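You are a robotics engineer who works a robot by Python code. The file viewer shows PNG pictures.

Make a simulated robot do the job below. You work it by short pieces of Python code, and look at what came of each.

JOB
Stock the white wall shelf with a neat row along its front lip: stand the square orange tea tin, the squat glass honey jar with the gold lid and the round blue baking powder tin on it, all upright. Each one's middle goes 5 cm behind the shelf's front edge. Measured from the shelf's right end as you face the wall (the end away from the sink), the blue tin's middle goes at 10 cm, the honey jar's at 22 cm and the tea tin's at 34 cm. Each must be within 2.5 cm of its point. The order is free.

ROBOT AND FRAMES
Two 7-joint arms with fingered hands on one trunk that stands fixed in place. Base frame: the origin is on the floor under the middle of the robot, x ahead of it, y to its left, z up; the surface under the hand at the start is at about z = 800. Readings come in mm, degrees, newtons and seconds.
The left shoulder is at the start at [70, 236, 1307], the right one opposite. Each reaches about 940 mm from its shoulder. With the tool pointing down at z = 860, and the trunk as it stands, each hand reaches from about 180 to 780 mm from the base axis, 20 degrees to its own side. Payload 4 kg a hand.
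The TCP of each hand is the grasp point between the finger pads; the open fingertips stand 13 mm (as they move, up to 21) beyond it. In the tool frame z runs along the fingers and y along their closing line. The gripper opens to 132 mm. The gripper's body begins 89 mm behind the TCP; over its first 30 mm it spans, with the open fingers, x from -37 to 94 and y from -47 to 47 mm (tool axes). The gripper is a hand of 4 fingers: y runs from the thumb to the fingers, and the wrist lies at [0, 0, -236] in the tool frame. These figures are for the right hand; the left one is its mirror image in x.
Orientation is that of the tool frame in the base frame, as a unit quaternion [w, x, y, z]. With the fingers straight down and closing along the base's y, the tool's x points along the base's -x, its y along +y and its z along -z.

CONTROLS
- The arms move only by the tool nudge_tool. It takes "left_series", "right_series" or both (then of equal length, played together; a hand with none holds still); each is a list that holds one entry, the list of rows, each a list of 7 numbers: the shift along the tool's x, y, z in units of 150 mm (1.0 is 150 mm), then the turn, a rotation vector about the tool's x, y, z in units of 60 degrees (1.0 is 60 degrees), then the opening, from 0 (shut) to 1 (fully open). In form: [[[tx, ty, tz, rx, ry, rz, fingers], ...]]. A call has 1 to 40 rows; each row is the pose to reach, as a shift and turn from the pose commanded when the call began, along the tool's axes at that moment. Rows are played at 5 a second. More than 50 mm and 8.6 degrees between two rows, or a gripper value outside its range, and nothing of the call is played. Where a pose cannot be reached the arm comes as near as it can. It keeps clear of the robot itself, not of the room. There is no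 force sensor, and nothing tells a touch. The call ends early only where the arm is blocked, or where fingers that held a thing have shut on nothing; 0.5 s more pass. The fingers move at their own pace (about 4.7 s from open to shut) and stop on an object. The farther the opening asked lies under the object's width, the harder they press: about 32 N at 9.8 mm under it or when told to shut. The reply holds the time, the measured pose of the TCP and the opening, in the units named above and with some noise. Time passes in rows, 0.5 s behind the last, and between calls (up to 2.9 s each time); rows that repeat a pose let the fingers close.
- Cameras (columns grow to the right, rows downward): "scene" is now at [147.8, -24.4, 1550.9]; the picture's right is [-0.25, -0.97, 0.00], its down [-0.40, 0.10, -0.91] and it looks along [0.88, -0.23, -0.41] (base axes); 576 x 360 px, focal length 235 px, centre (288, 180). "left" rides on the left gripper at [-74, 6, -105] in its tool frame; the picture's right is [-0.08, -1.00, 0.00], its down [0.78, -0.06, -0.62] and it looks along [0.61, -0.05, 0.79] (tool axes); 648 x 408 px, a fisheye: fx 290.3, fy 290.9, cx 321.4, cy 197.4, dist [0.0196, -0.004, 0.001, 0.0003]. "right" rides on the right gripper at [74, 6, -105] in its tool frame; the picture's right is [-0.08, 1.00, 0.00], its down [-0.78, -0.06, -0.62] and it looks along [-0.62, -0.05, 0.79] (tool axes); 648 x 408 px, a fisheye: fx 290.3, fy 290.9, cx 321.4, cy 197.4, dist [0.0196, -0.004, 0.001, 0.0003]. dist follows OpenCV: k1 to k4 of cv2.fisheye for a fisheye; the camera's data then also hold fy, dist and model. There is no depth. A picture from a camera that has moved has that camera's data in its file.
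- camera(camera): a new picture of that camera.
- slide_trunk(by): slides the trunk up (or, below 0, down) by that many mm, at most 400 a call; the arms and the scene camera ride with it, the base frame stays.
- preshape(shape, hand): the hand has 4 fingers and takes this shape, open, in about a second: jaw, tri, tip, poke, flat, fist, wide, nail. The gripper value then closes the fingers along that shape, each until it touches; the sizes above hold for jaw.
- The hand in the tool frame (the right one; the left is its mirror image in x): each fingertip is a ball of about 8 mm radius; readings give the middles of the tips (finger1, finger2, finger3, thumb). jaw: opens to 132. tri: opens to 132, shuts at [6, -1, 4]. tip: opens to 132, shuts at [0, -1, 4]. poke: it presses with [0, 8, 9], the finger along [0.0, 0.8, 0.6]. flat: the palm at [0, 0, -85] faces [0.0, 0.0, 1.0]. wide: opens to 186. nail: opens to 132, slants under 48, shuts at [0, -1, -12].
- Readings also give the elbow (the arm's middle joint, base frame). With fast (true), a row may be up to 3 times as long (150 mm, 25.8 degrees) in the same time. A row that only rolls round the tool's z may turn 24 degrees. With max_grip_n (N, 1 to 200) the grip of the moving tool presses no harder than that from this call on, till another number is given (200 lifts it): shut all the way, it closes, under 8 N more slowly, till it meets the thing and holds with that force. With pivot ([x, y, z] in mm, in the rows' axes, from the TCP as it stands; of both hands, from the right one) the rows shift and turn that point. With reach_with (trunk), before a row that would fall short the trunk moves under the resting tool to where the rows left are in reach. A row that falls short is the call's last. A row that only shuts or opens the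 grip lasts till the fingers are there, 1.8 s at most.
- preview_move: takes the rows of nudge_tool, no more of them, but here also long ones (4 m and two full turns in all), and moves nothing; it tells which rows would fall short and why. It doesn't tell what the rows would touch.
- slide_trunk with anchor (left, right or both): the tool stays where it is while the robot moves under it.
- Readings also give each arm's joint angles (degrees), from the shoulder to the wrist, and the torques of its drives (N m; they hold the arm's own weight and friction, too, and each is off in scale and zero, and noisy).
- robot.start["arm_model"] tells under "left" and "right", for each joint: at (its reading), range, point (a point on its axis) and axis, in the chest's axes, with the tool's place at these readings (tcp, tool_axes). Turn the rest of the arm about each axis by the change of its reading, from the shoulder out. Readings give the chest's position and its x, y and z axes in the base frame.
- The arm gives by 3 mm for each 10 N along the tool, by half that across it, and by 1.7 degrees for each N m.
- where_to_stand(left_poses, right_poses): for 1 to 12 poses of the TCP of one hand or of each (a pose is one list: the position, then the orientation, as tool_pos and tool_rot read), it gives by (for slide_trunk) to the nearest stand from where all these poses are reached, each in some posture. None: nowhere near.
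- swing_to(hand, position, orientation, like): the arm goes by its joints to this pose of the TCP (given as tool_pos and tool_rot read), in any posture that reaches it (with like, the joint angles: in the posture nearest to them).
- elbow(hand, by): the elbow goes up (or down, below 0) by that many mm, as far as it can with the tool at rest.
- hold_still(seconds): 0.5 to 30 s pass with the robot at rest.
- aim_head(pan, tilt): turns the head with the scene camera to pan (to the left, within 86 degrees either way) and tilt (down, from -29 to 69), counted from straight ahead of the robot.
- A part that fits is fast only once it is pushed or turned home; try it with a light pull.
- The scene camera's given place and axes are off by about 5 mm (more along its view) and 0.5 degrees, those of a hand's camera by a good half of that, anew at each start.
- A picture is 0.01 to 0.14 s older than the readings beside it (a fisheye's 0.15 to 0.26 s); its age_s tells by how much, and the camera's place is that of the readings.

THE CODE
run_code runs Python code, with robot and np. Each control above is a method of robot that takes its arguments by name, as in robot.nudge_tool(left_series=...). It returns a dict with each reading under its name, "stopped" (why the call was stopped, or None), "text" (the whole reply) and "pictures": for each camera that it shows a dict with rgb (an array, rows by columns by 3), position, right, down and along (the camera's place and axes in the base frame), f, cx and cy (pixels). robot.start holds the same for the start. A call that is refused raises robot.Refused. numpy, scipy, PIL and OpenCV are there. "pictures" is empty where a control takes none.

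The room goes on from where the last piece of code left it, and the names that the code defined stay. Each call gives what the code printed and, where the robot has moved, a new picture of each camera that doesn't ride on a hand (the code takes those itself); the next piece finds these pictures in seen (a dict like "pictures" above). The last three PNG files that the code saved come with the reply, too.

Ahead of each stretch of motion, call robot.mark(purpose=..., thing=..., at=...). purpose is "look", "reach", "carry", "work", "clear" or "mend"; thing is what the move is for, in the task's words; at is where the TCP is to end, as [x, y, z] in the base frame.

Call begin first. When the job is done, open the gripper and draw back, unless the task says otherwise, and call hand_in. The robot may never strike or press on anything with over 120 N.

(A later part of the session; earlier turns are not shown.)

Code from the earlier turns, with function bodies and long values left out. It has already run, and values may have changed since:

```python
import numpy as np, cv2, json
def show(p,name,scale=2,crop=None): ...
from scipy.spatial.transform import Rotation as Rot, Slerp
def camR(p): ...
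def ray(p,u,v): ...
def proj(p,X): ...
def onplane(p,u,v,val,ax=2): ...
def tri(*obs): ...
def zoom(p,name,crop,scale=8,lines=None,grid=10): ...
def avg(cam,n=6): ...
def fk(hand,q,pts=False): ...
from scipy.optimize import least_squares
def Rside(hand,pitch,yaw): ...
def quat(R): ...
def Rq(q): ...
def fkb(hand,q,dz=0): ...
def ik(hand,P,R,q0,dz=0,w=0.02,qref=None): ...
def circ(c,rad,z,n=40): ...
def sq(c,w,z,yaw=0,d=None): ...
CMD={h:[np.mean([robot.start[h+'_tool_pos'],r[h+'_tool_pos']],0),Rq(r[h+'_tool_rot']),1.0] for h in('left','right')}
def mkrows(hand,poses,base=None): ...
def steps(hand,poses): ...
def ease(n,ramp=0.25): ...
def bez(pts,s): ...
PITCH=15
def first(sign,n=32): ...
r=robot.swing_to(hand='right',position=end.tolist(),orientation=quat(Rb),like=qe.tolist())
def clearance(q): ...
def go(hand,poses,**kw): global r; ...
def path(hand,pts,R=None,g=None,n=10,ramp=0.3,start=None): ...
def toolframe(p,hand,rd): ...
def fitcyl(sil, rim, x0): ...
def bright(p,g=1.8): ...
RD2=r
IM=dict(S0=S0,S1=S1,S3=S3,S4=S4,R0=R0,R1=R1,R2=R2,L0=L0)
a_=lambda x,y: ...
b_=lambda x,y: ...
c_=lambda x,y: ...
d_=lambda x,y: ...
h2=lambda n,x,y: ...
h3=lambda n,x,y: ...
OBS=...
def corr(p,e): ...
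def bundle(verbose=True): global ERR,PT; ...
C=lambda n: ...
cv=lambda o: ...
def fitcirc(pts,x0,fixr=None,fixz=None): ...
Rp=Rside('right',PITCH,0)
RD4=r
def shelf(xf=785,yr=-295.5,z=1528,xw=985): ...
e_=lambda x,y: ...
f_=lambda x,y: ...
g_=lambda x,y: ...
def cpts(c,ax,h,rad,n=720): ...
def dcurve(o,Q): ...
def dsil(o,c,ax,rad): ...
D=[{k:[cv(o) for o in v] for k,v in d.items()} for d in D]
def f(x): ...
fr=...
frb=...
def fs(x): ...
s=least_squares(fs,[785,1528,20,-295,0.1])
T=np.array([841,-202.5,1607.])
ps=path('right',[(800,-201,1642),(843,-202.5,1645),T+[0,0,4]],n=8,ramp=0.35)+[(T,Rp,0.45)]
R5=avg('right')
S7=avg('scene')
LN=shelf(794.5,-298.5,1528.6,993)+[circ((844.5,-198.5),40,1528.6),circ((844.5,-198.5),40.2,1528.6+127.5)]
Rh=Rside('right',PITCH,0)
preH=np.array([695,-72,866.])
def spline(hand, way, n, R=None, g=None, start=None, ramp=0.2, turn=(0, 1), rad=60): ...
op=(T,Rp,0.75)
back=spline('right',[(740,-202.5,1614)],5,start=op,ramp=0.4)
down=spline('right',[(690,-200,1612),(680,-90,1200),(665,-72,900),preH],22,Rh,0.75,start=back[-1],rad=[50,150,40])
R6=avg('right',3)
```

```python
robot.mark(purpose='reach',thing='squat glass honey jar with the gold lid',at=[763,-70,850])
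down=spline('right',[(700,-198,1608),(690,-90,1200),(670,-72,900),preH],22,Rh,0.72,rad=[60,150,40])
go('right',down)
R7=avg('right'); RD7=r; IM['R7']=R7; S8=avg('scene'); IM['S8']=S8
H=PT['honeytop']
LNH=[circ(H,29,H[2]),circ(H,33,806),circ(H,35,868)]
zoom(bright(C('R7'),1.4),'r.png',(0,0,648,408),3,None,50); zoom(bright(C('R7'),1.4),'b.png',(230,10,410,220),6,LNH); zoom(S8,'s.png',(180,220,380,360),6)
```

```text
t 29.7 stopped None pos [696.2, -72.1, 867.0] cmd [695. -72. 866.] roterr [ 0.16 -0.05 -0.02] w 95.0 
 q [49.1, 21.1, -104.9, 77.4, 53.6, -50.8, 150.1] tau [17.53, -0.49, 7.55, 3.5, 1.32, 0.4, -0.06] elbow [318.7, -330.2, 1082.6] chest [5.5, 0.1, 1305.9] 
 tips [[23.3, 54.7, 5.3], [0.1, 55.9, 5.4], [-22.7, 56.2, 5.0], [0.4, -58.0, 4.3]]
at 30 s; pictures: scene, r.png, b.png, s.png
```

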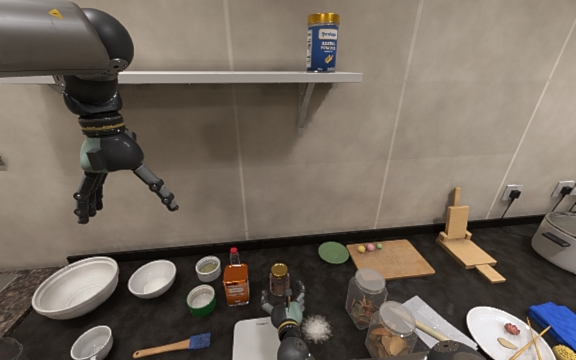

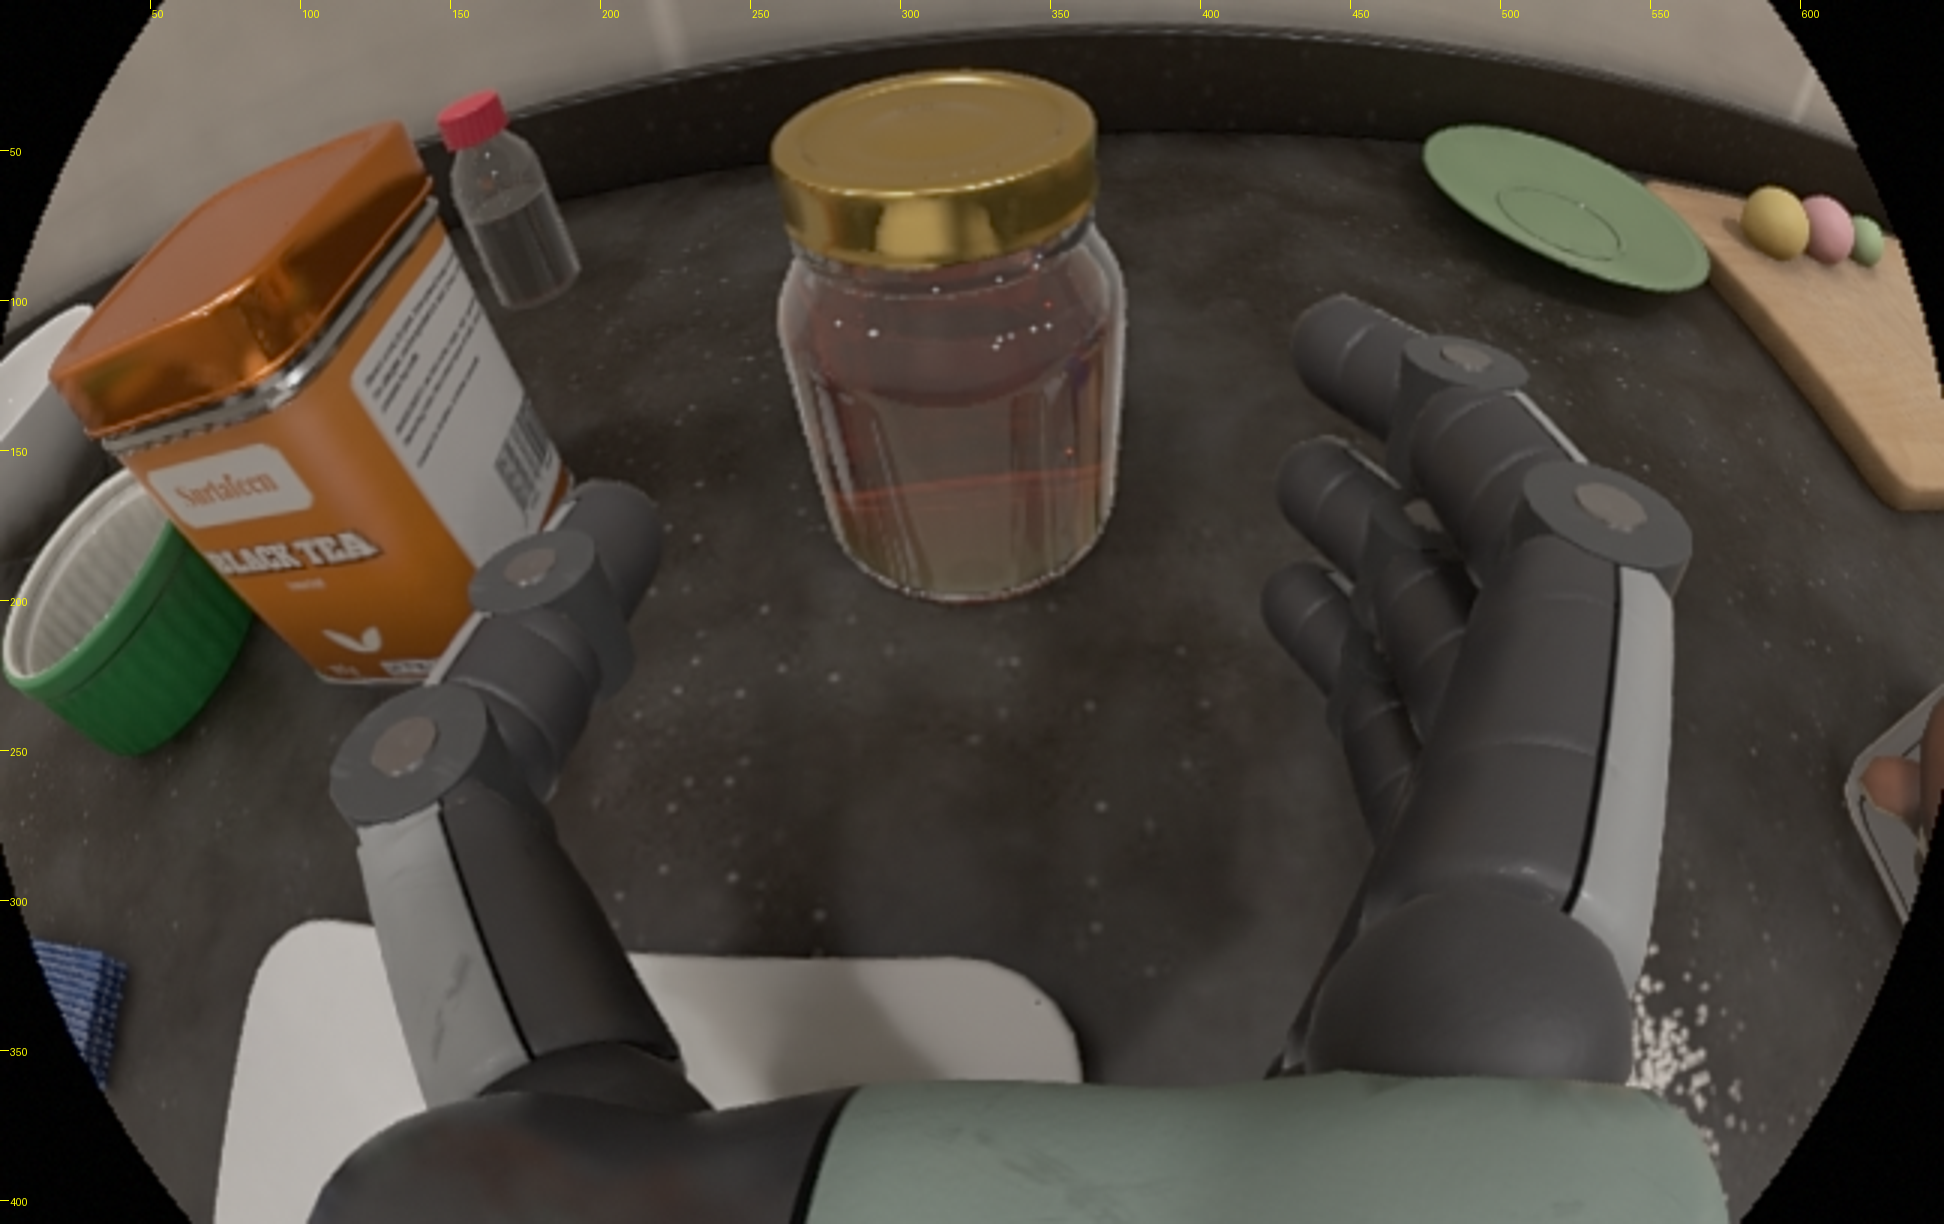

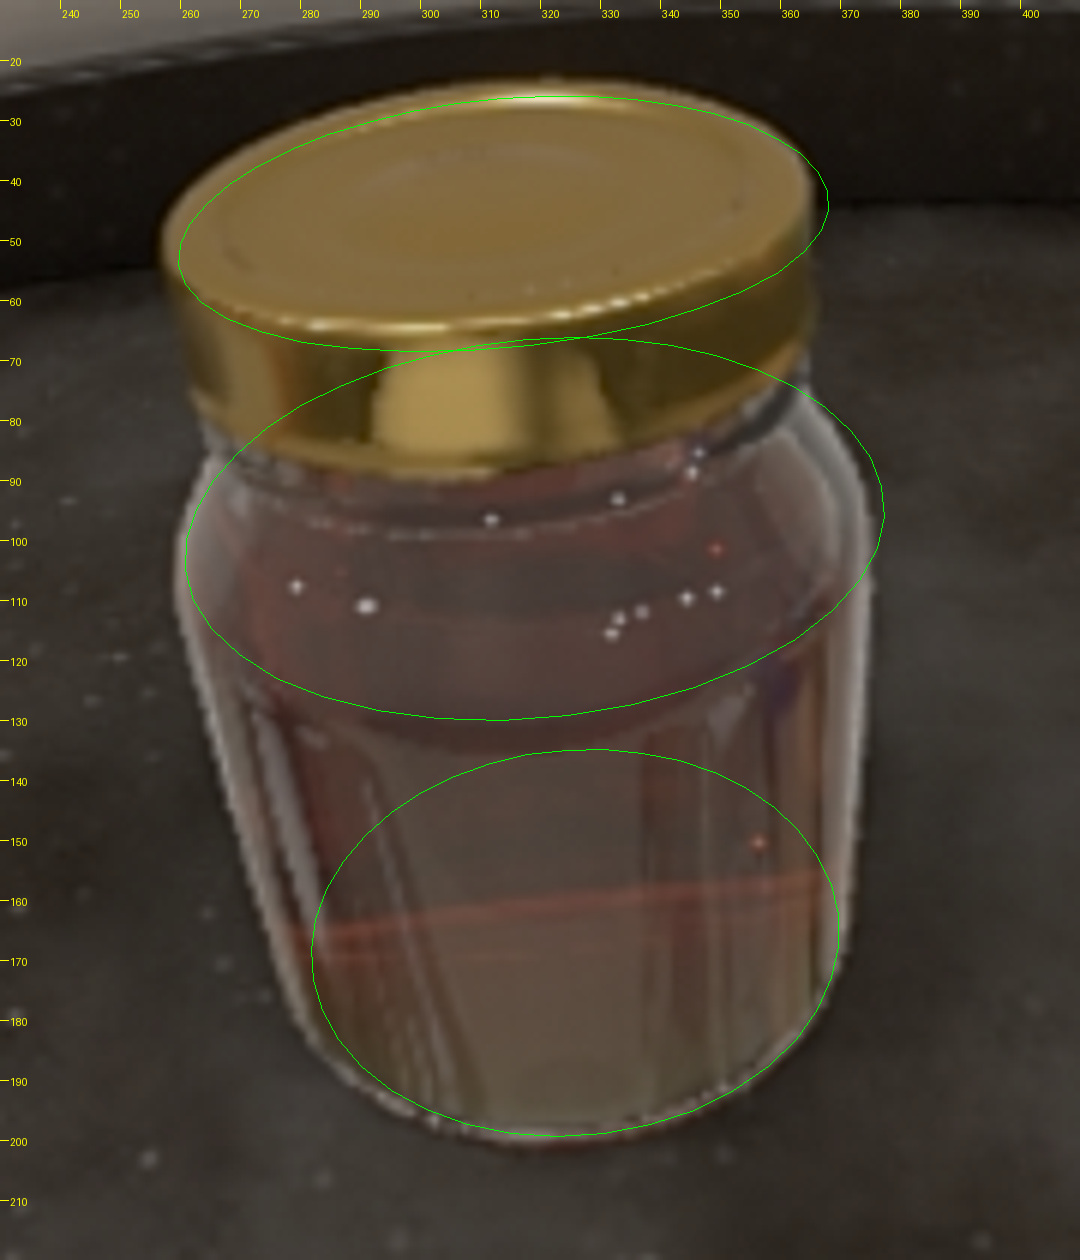

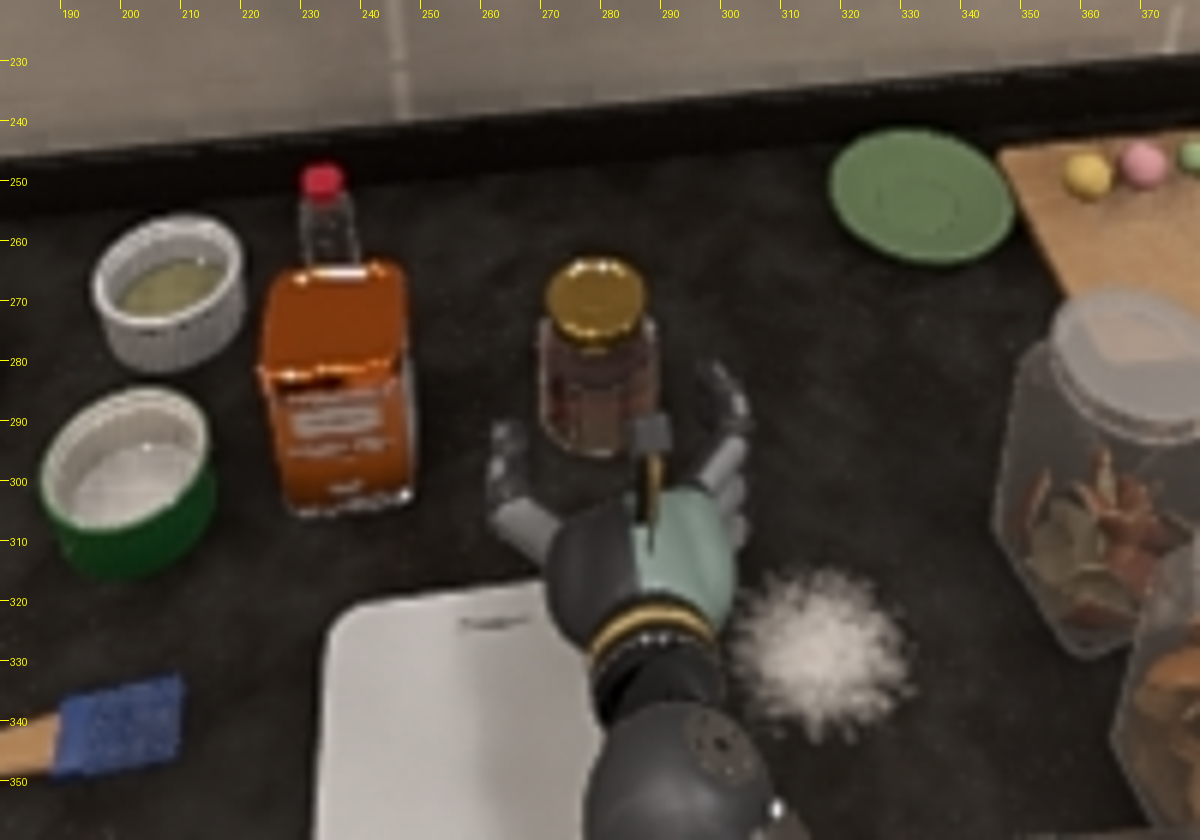

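```python
GH=np.array([761,-70.5,845.])
q2,e=ik('right',GH,Rh,np.array(r['right_joint angles'])); print(q2,clearance(q2),fkb('right',q2)[2][3:].round()); assert clearance(q2)>30
robot.mark(purpose='reach',thing='squat glass honey jar with the gold lid',at=GH.tolist())
go('right',path('right',[GH],g=0.68,n=5,ramp=0.4)+[(GH,Rh,0.0)])
R8=avg('right',3); RD8=r; IM['R8']=R8
zoom(bright(C('R8'),1.4),'r.png',(0,0,648,408),3,None,50)
```

```text
[ 48.61   14.496 -98.249  58.943  39.004 -41.402 160.883] 62.00075642985199 [[ 327. -291. 1075.]
 [ 471. -120.  905.]
 [ 533.  -71.  906.]
 [ 586.  -71.  892.]]
t 33.1 stopped None pos [761.2, -70.9, 845.6] cmd [761.  -70.5 845. ] roterr [ 0.07  0.11 -0.09] w 60.3 
 q [42.6, 13.8, -86.8, 59.2, 40.5, -35.9, 149.9] tau [18.29, -2.9, 5.87, 5.4, 1.23, 0.56, -0.01] elbow [305.7, -287.9, 1055.4] chest [5.2, -0.3, 1307.2] 
 tips [[23.1, 36.2, 5.2], [0.0, 38.3, 5.0], [-23.5, 38.6, 4.6], [0.0, -40.3, 2.8]]
at 33 s; pictures: scene, r.png
```

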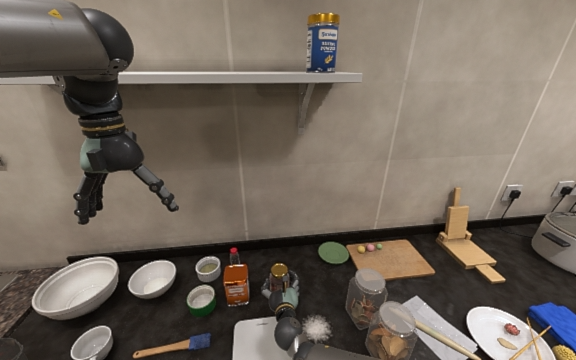

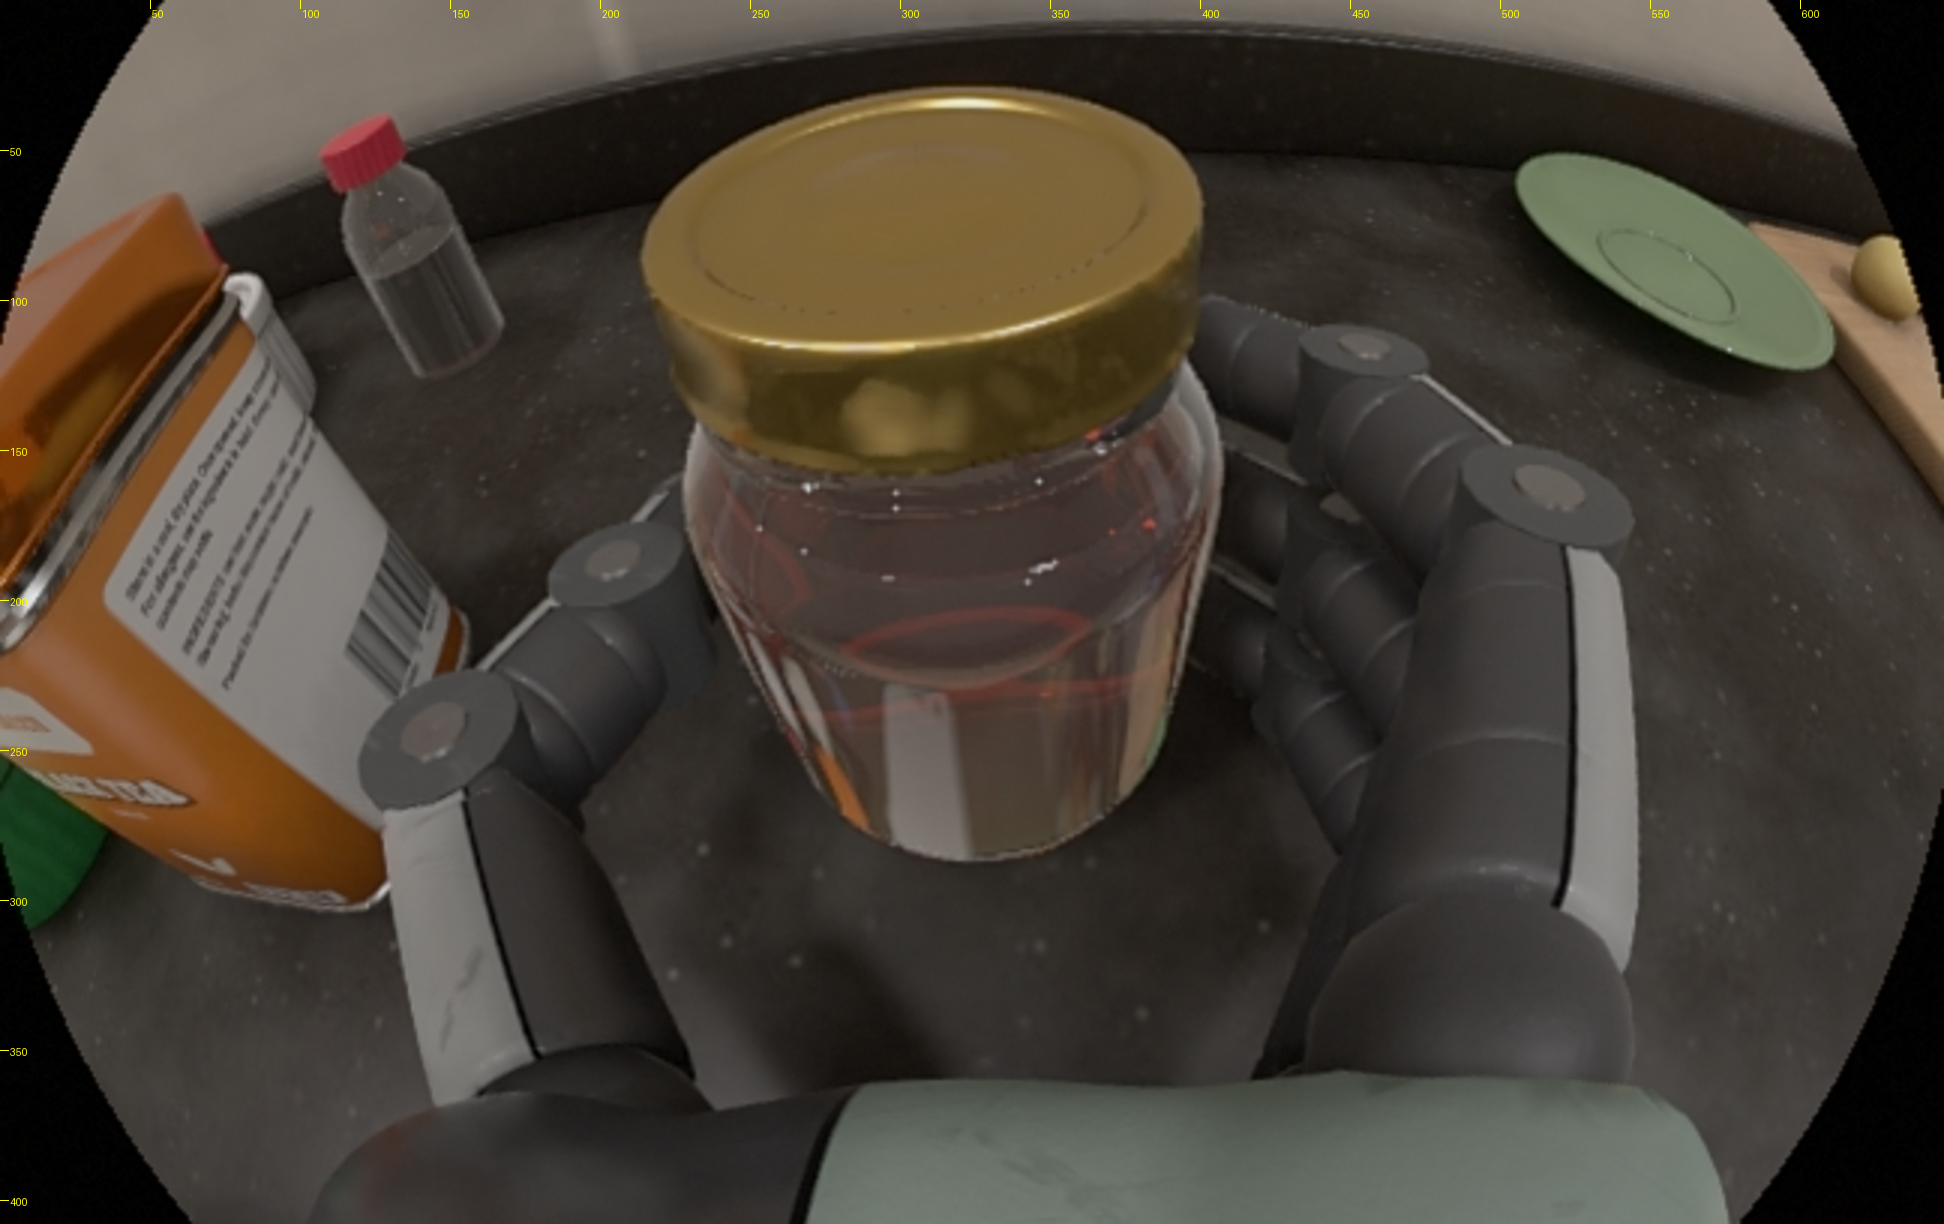

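```python
robot.mark(purpose='carry',thing='squat glass honey jar with the gold lid',at=[845,-80,1572])
go('right',path('right',[GH+[-4,0,55]],n=4,ramp=0.5))
R9=avg('right',2); RD9=r; IM['R9']=R9
zoom(bright(C('R9'),1.4),'r.png',(0,0,648,408),3,None,50)
```

```text
t 34.4 stopped None pos [757.7, -70.3, 899.8] cmd [757.  -70.5 900. ] roterr [ 0.07  0.11 -0.09] w 59.9 
 q [45.1, 19.0, -85.6, 72.3, 41.0, -43.1, 144.8] tau [22.44, -2.07, 9.46, 5.46, 2.48, 1.3, -0.12] elbow [312.2, -320.7, 1070.4] chest [5.9, 0.3, 1305.9] 
 tips [[23.1, 36.2, 5.2], [-0.5, 36.6, 5.3], [-22.6, 37.1, 4.9], [0.0, -40.3, 2.8]]
at 34 s; pictures: scene, r.png
```

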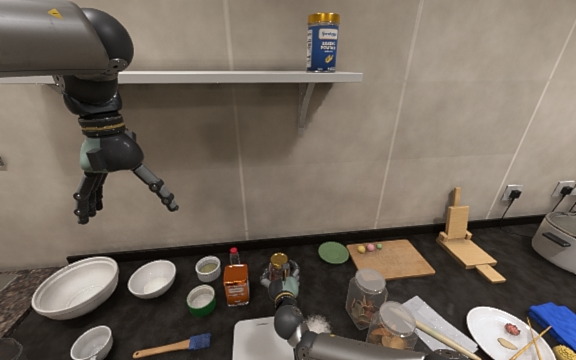

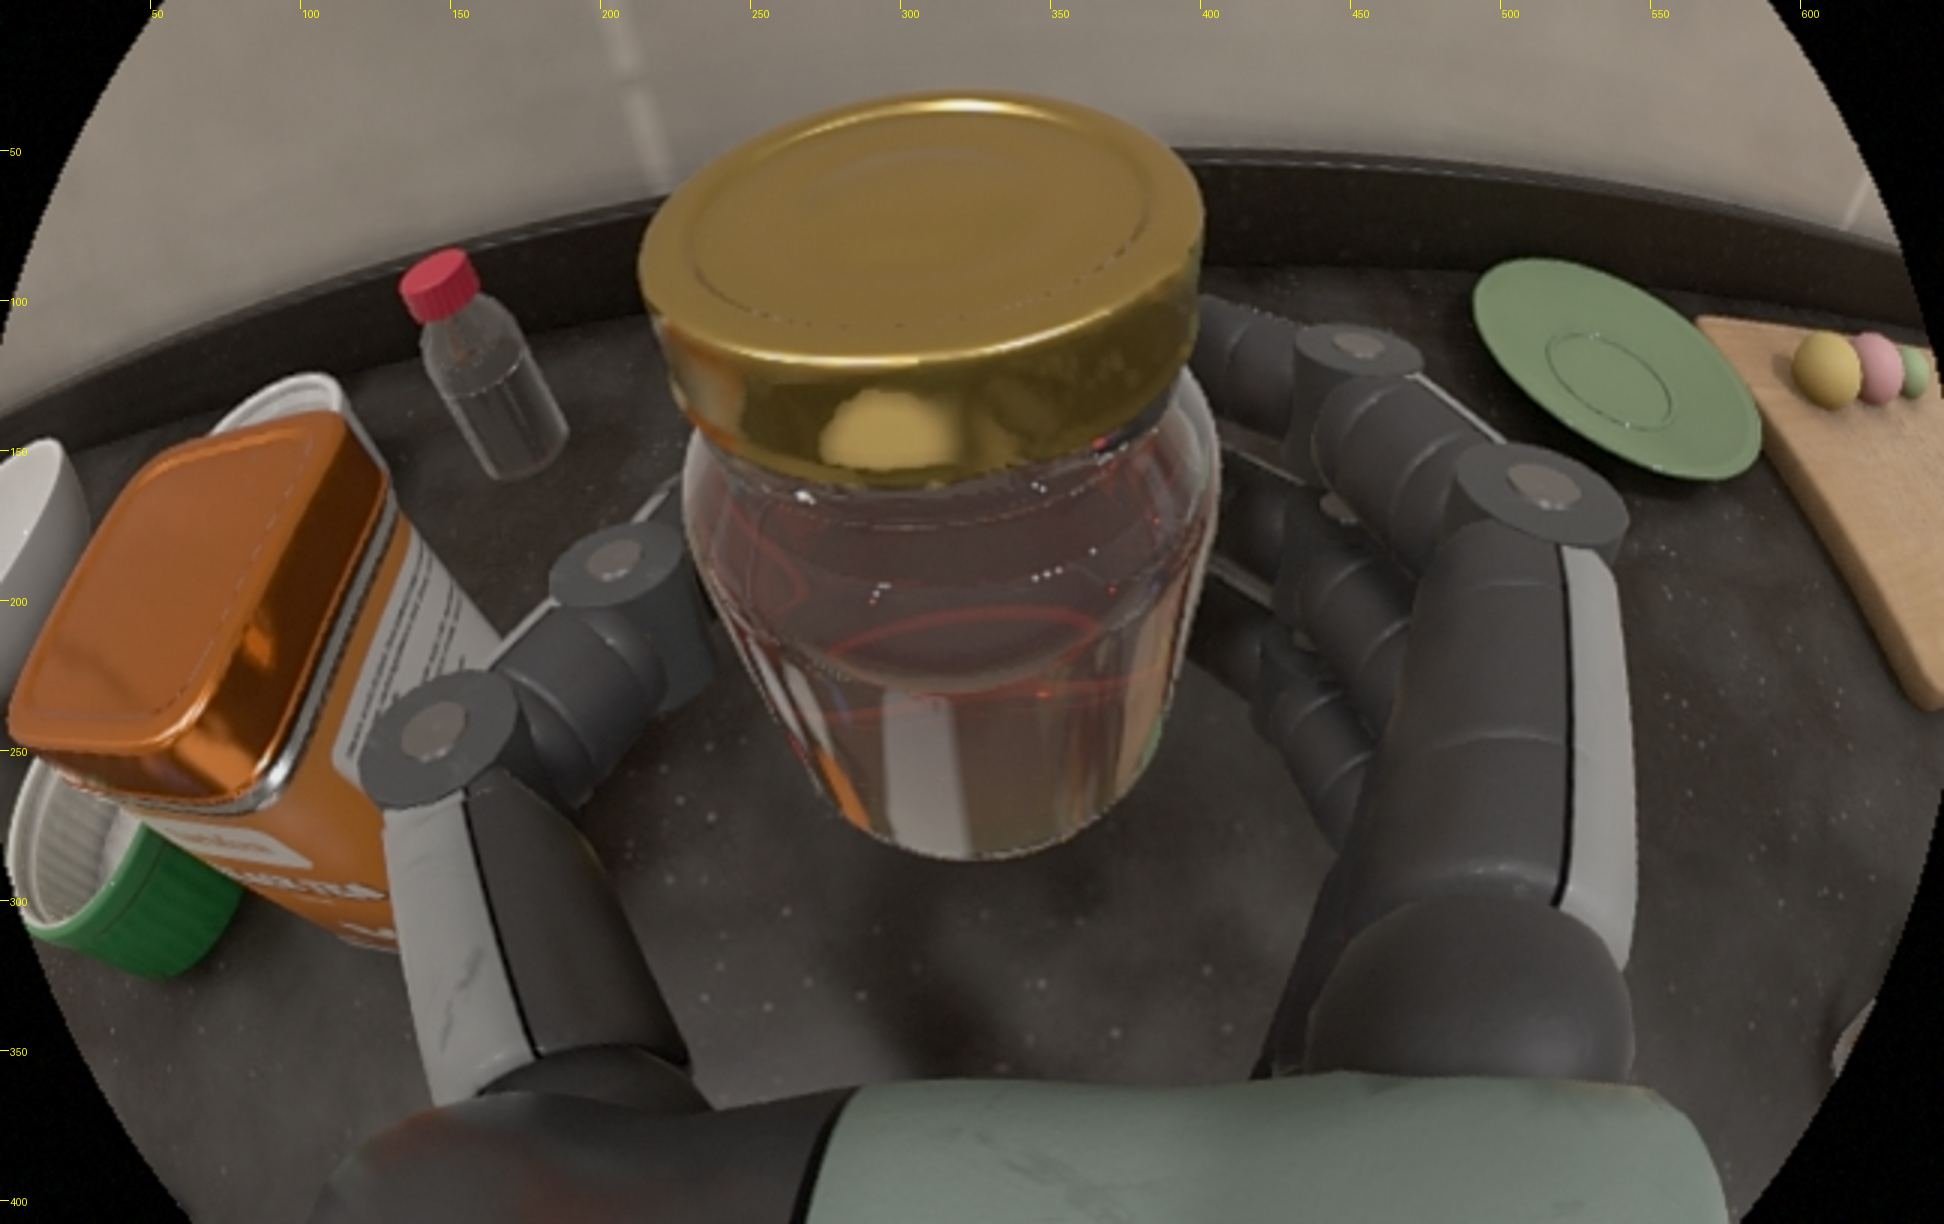

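```python
Rh2=Rside('right',PITCH,-8)
TH=np.array([844,-80.5,1592.])
ps=spline('right',[(690,-68,1200),(695,-62,1608),TH],22,Rh2,rad=[200,70],ramp=0.18,turn=(0.3,0.9))
print([p[0].round().tolist() for p in ps[-9:]])
go('right',ps)
R10=avg('right',3); RD10=r; IM['R10']=R10; S10=avg('scene',4); IM['S10']=S10
LN=shelf(794.5,-298.5,1528.6,993)+[circ((844.5,-198.5),40,1528.6),circ((844.5,-78.5),33,1552),circ((844.5,-78.5),29,1552+96)]
zoom(bright(C('R10'),1.2),'r.png',(0,0,648,408),3,LN,50); zoom(C('S10'),'s.png',(240,0,370,90),12)
```

```text
[[693.0, -64.0, 1451.0], [694.0, -64.0, 1497.0], [694.0, -63.0, 1544.0], [710.0, -64.0, 1586.0], [752.0, -69.0, 1601.0], [792.0, -74.0, 1598.0], [821.0, -78.0, 1594.0], [838.0, -80.0, 1593.0], [844.0, -80.0, 1592.0]]
t 39.9 stopped None pos [845.6, -81.4, 1592.9] cmd [ 844.   -80.5 1592. ] roterr [ 0.04 -0.01  0.22] w 60.0 
 q [99.6, -8.9, -24.5, 47.0, 17.3, -75.5, 101.3] tau [28.46, 0.99, 2.84, 8.34, 0.46, 2.12, -0.11] elbow [402.7, -166.6, 1390.5] chest [5.8, 0.4, 1306.1] 
 tips [[23.1, 36.2, 5.2], [-0.5, 36.6, 5.3], [-22.6, 37.1, 4.9], [0.0, -40.3, 2.8]]
at 40 s; pictures: scene, r.png, s.png
```

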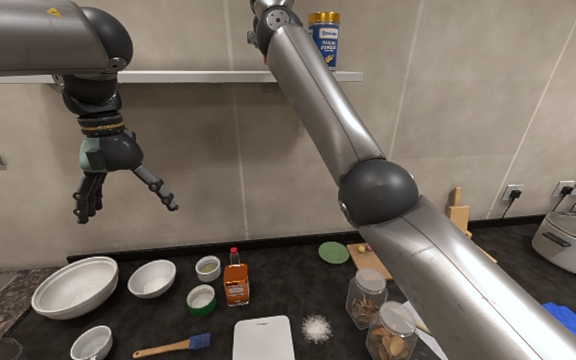

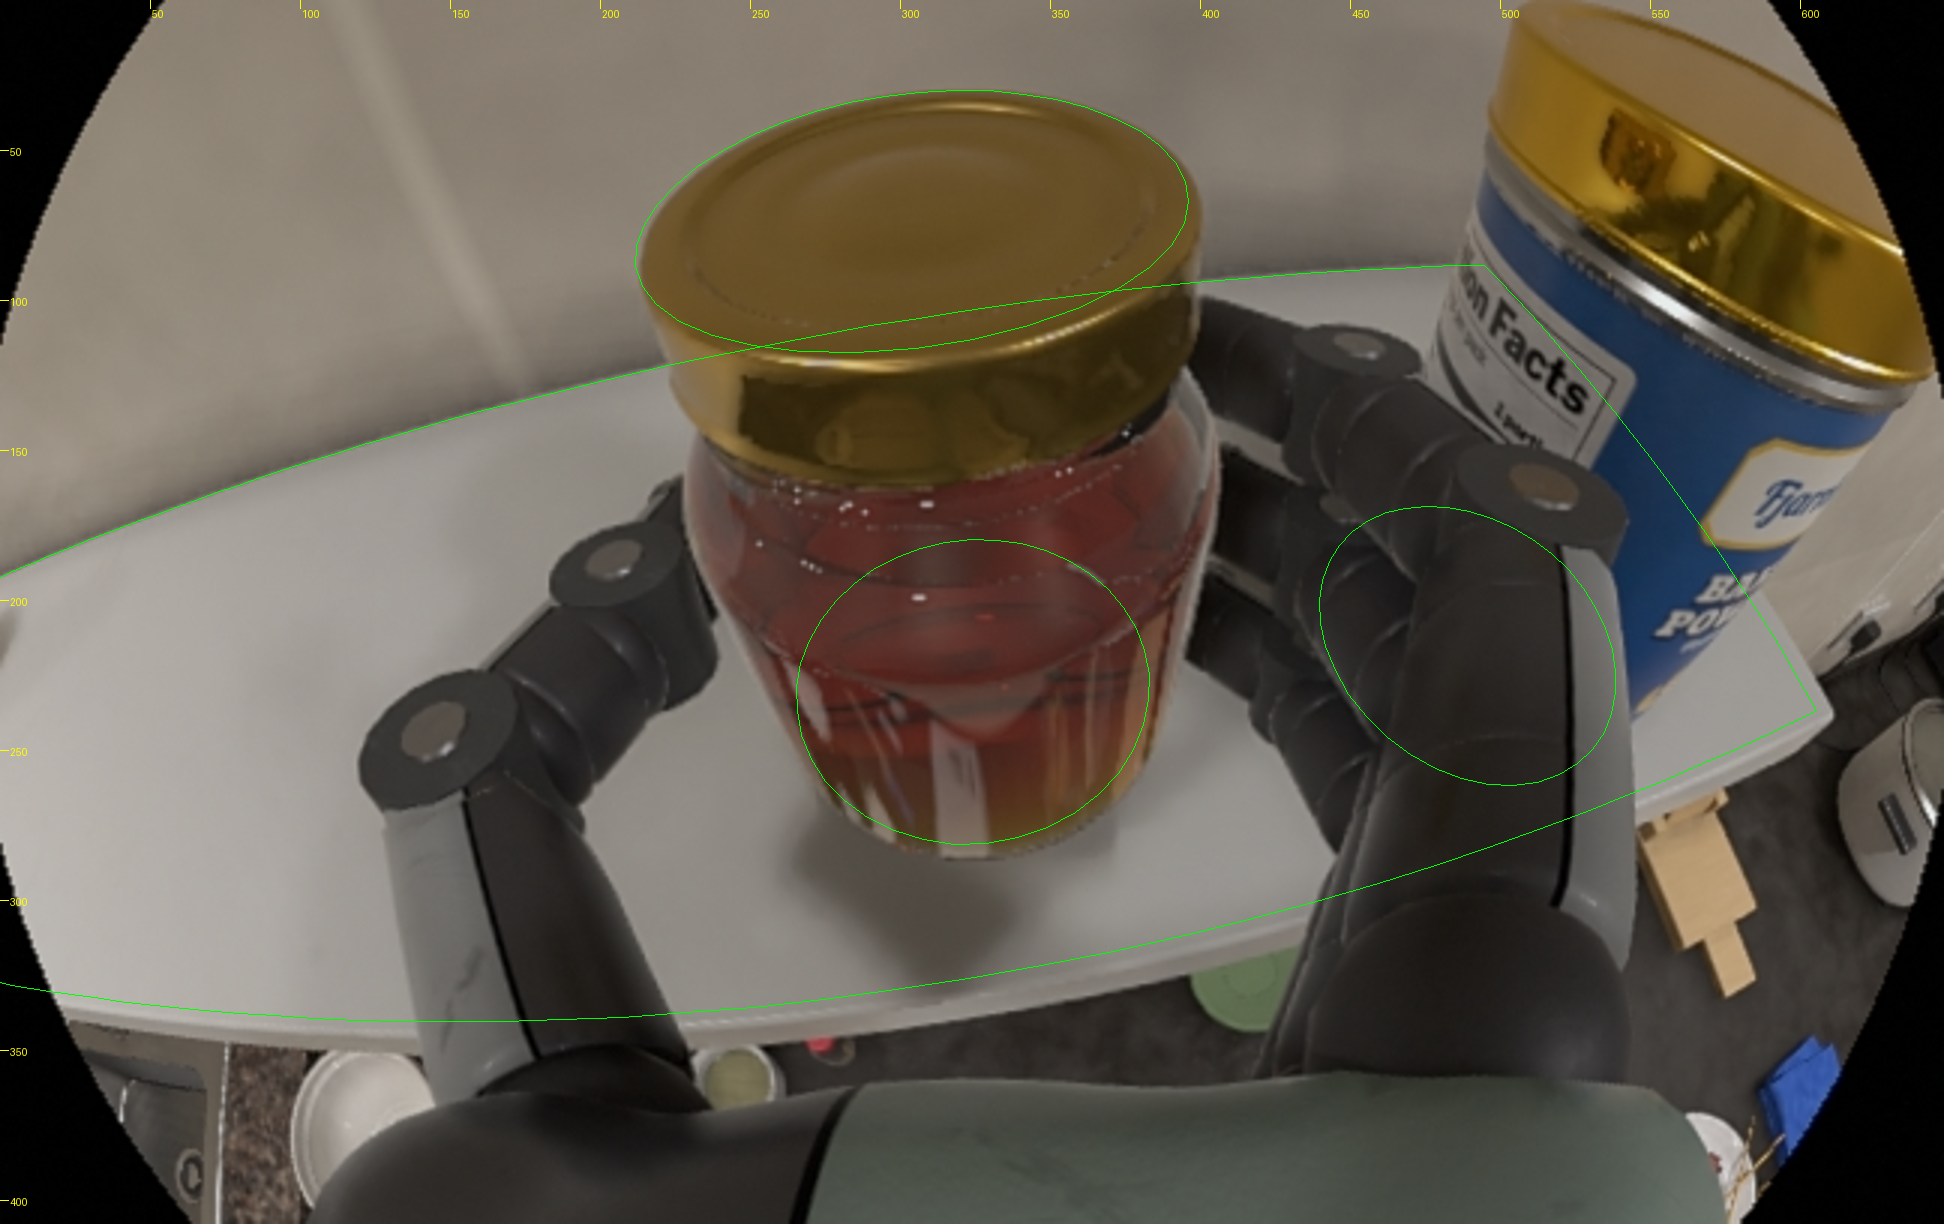

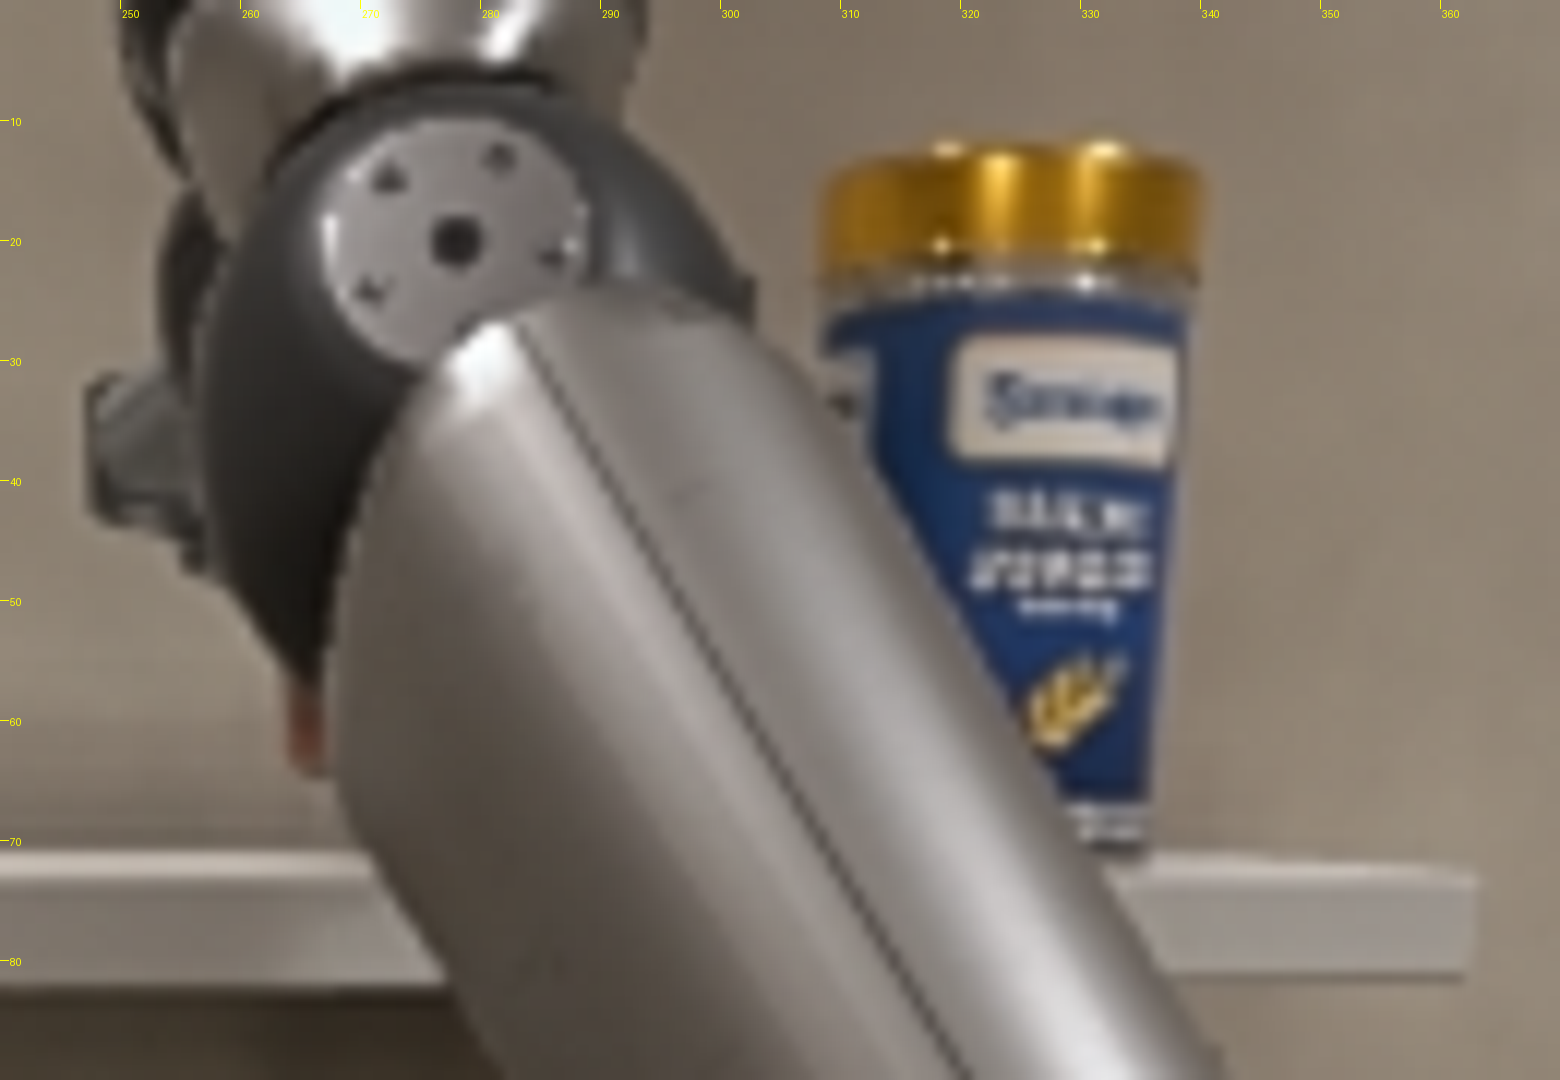

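```python
print(onplane(C('S10'),266,64.6,842,0),onplane(C('S10'),262,73.3,794.5,0))
TH2=np.array([844,-80.5,1570.])
robot.mark(purpose='carry',thing='squat glass honey jar with the gold lid',at=TH2.tolist())
go('right',[(TH2+[0,0,d],Rh2,0.0) for d in (15,7,2.5,0)])
R11=avg('right',3); RD11=r; IM['R11']=R11; S11=avg('scene',4); IM['S11']=S11
zoom(bright(C('R11'),1.2),'r.png',(0,0,648,408),3,shelf(794.5,-298.5,1528.6,993),50); zoom(C('S11'),'s.png',(240,0,370,90),12)
```

```text
[ 842.     -49.963 1548.655] [ 794.5    -36.904 1529.121]
t 41.0 stopped None pos [841.4, -81.2, 1574.8] cmd [ 844.   -80.5 1570. ] roterr [-0.05 -0.25  0.31] w 59.9 
 q [95.9, -7.7, -26.1, 52.3, 19.0, -76.7, 100.6] tau [21.96, -0.03, 3.08, 4.21, 0.2, -0.27, -0.05] elbow [406.5, -174.9, 1370.7] chest [5.1, 1.7, 1306.1] 
 tips [[23.1, 36.2, 5.2], [-0.5, 36.6, 5.3], [-22.6, 37.1, 4.9], [0.0, -40.3, 2.8]]
at 41 s; pictures: scene, r.png, s.png
```

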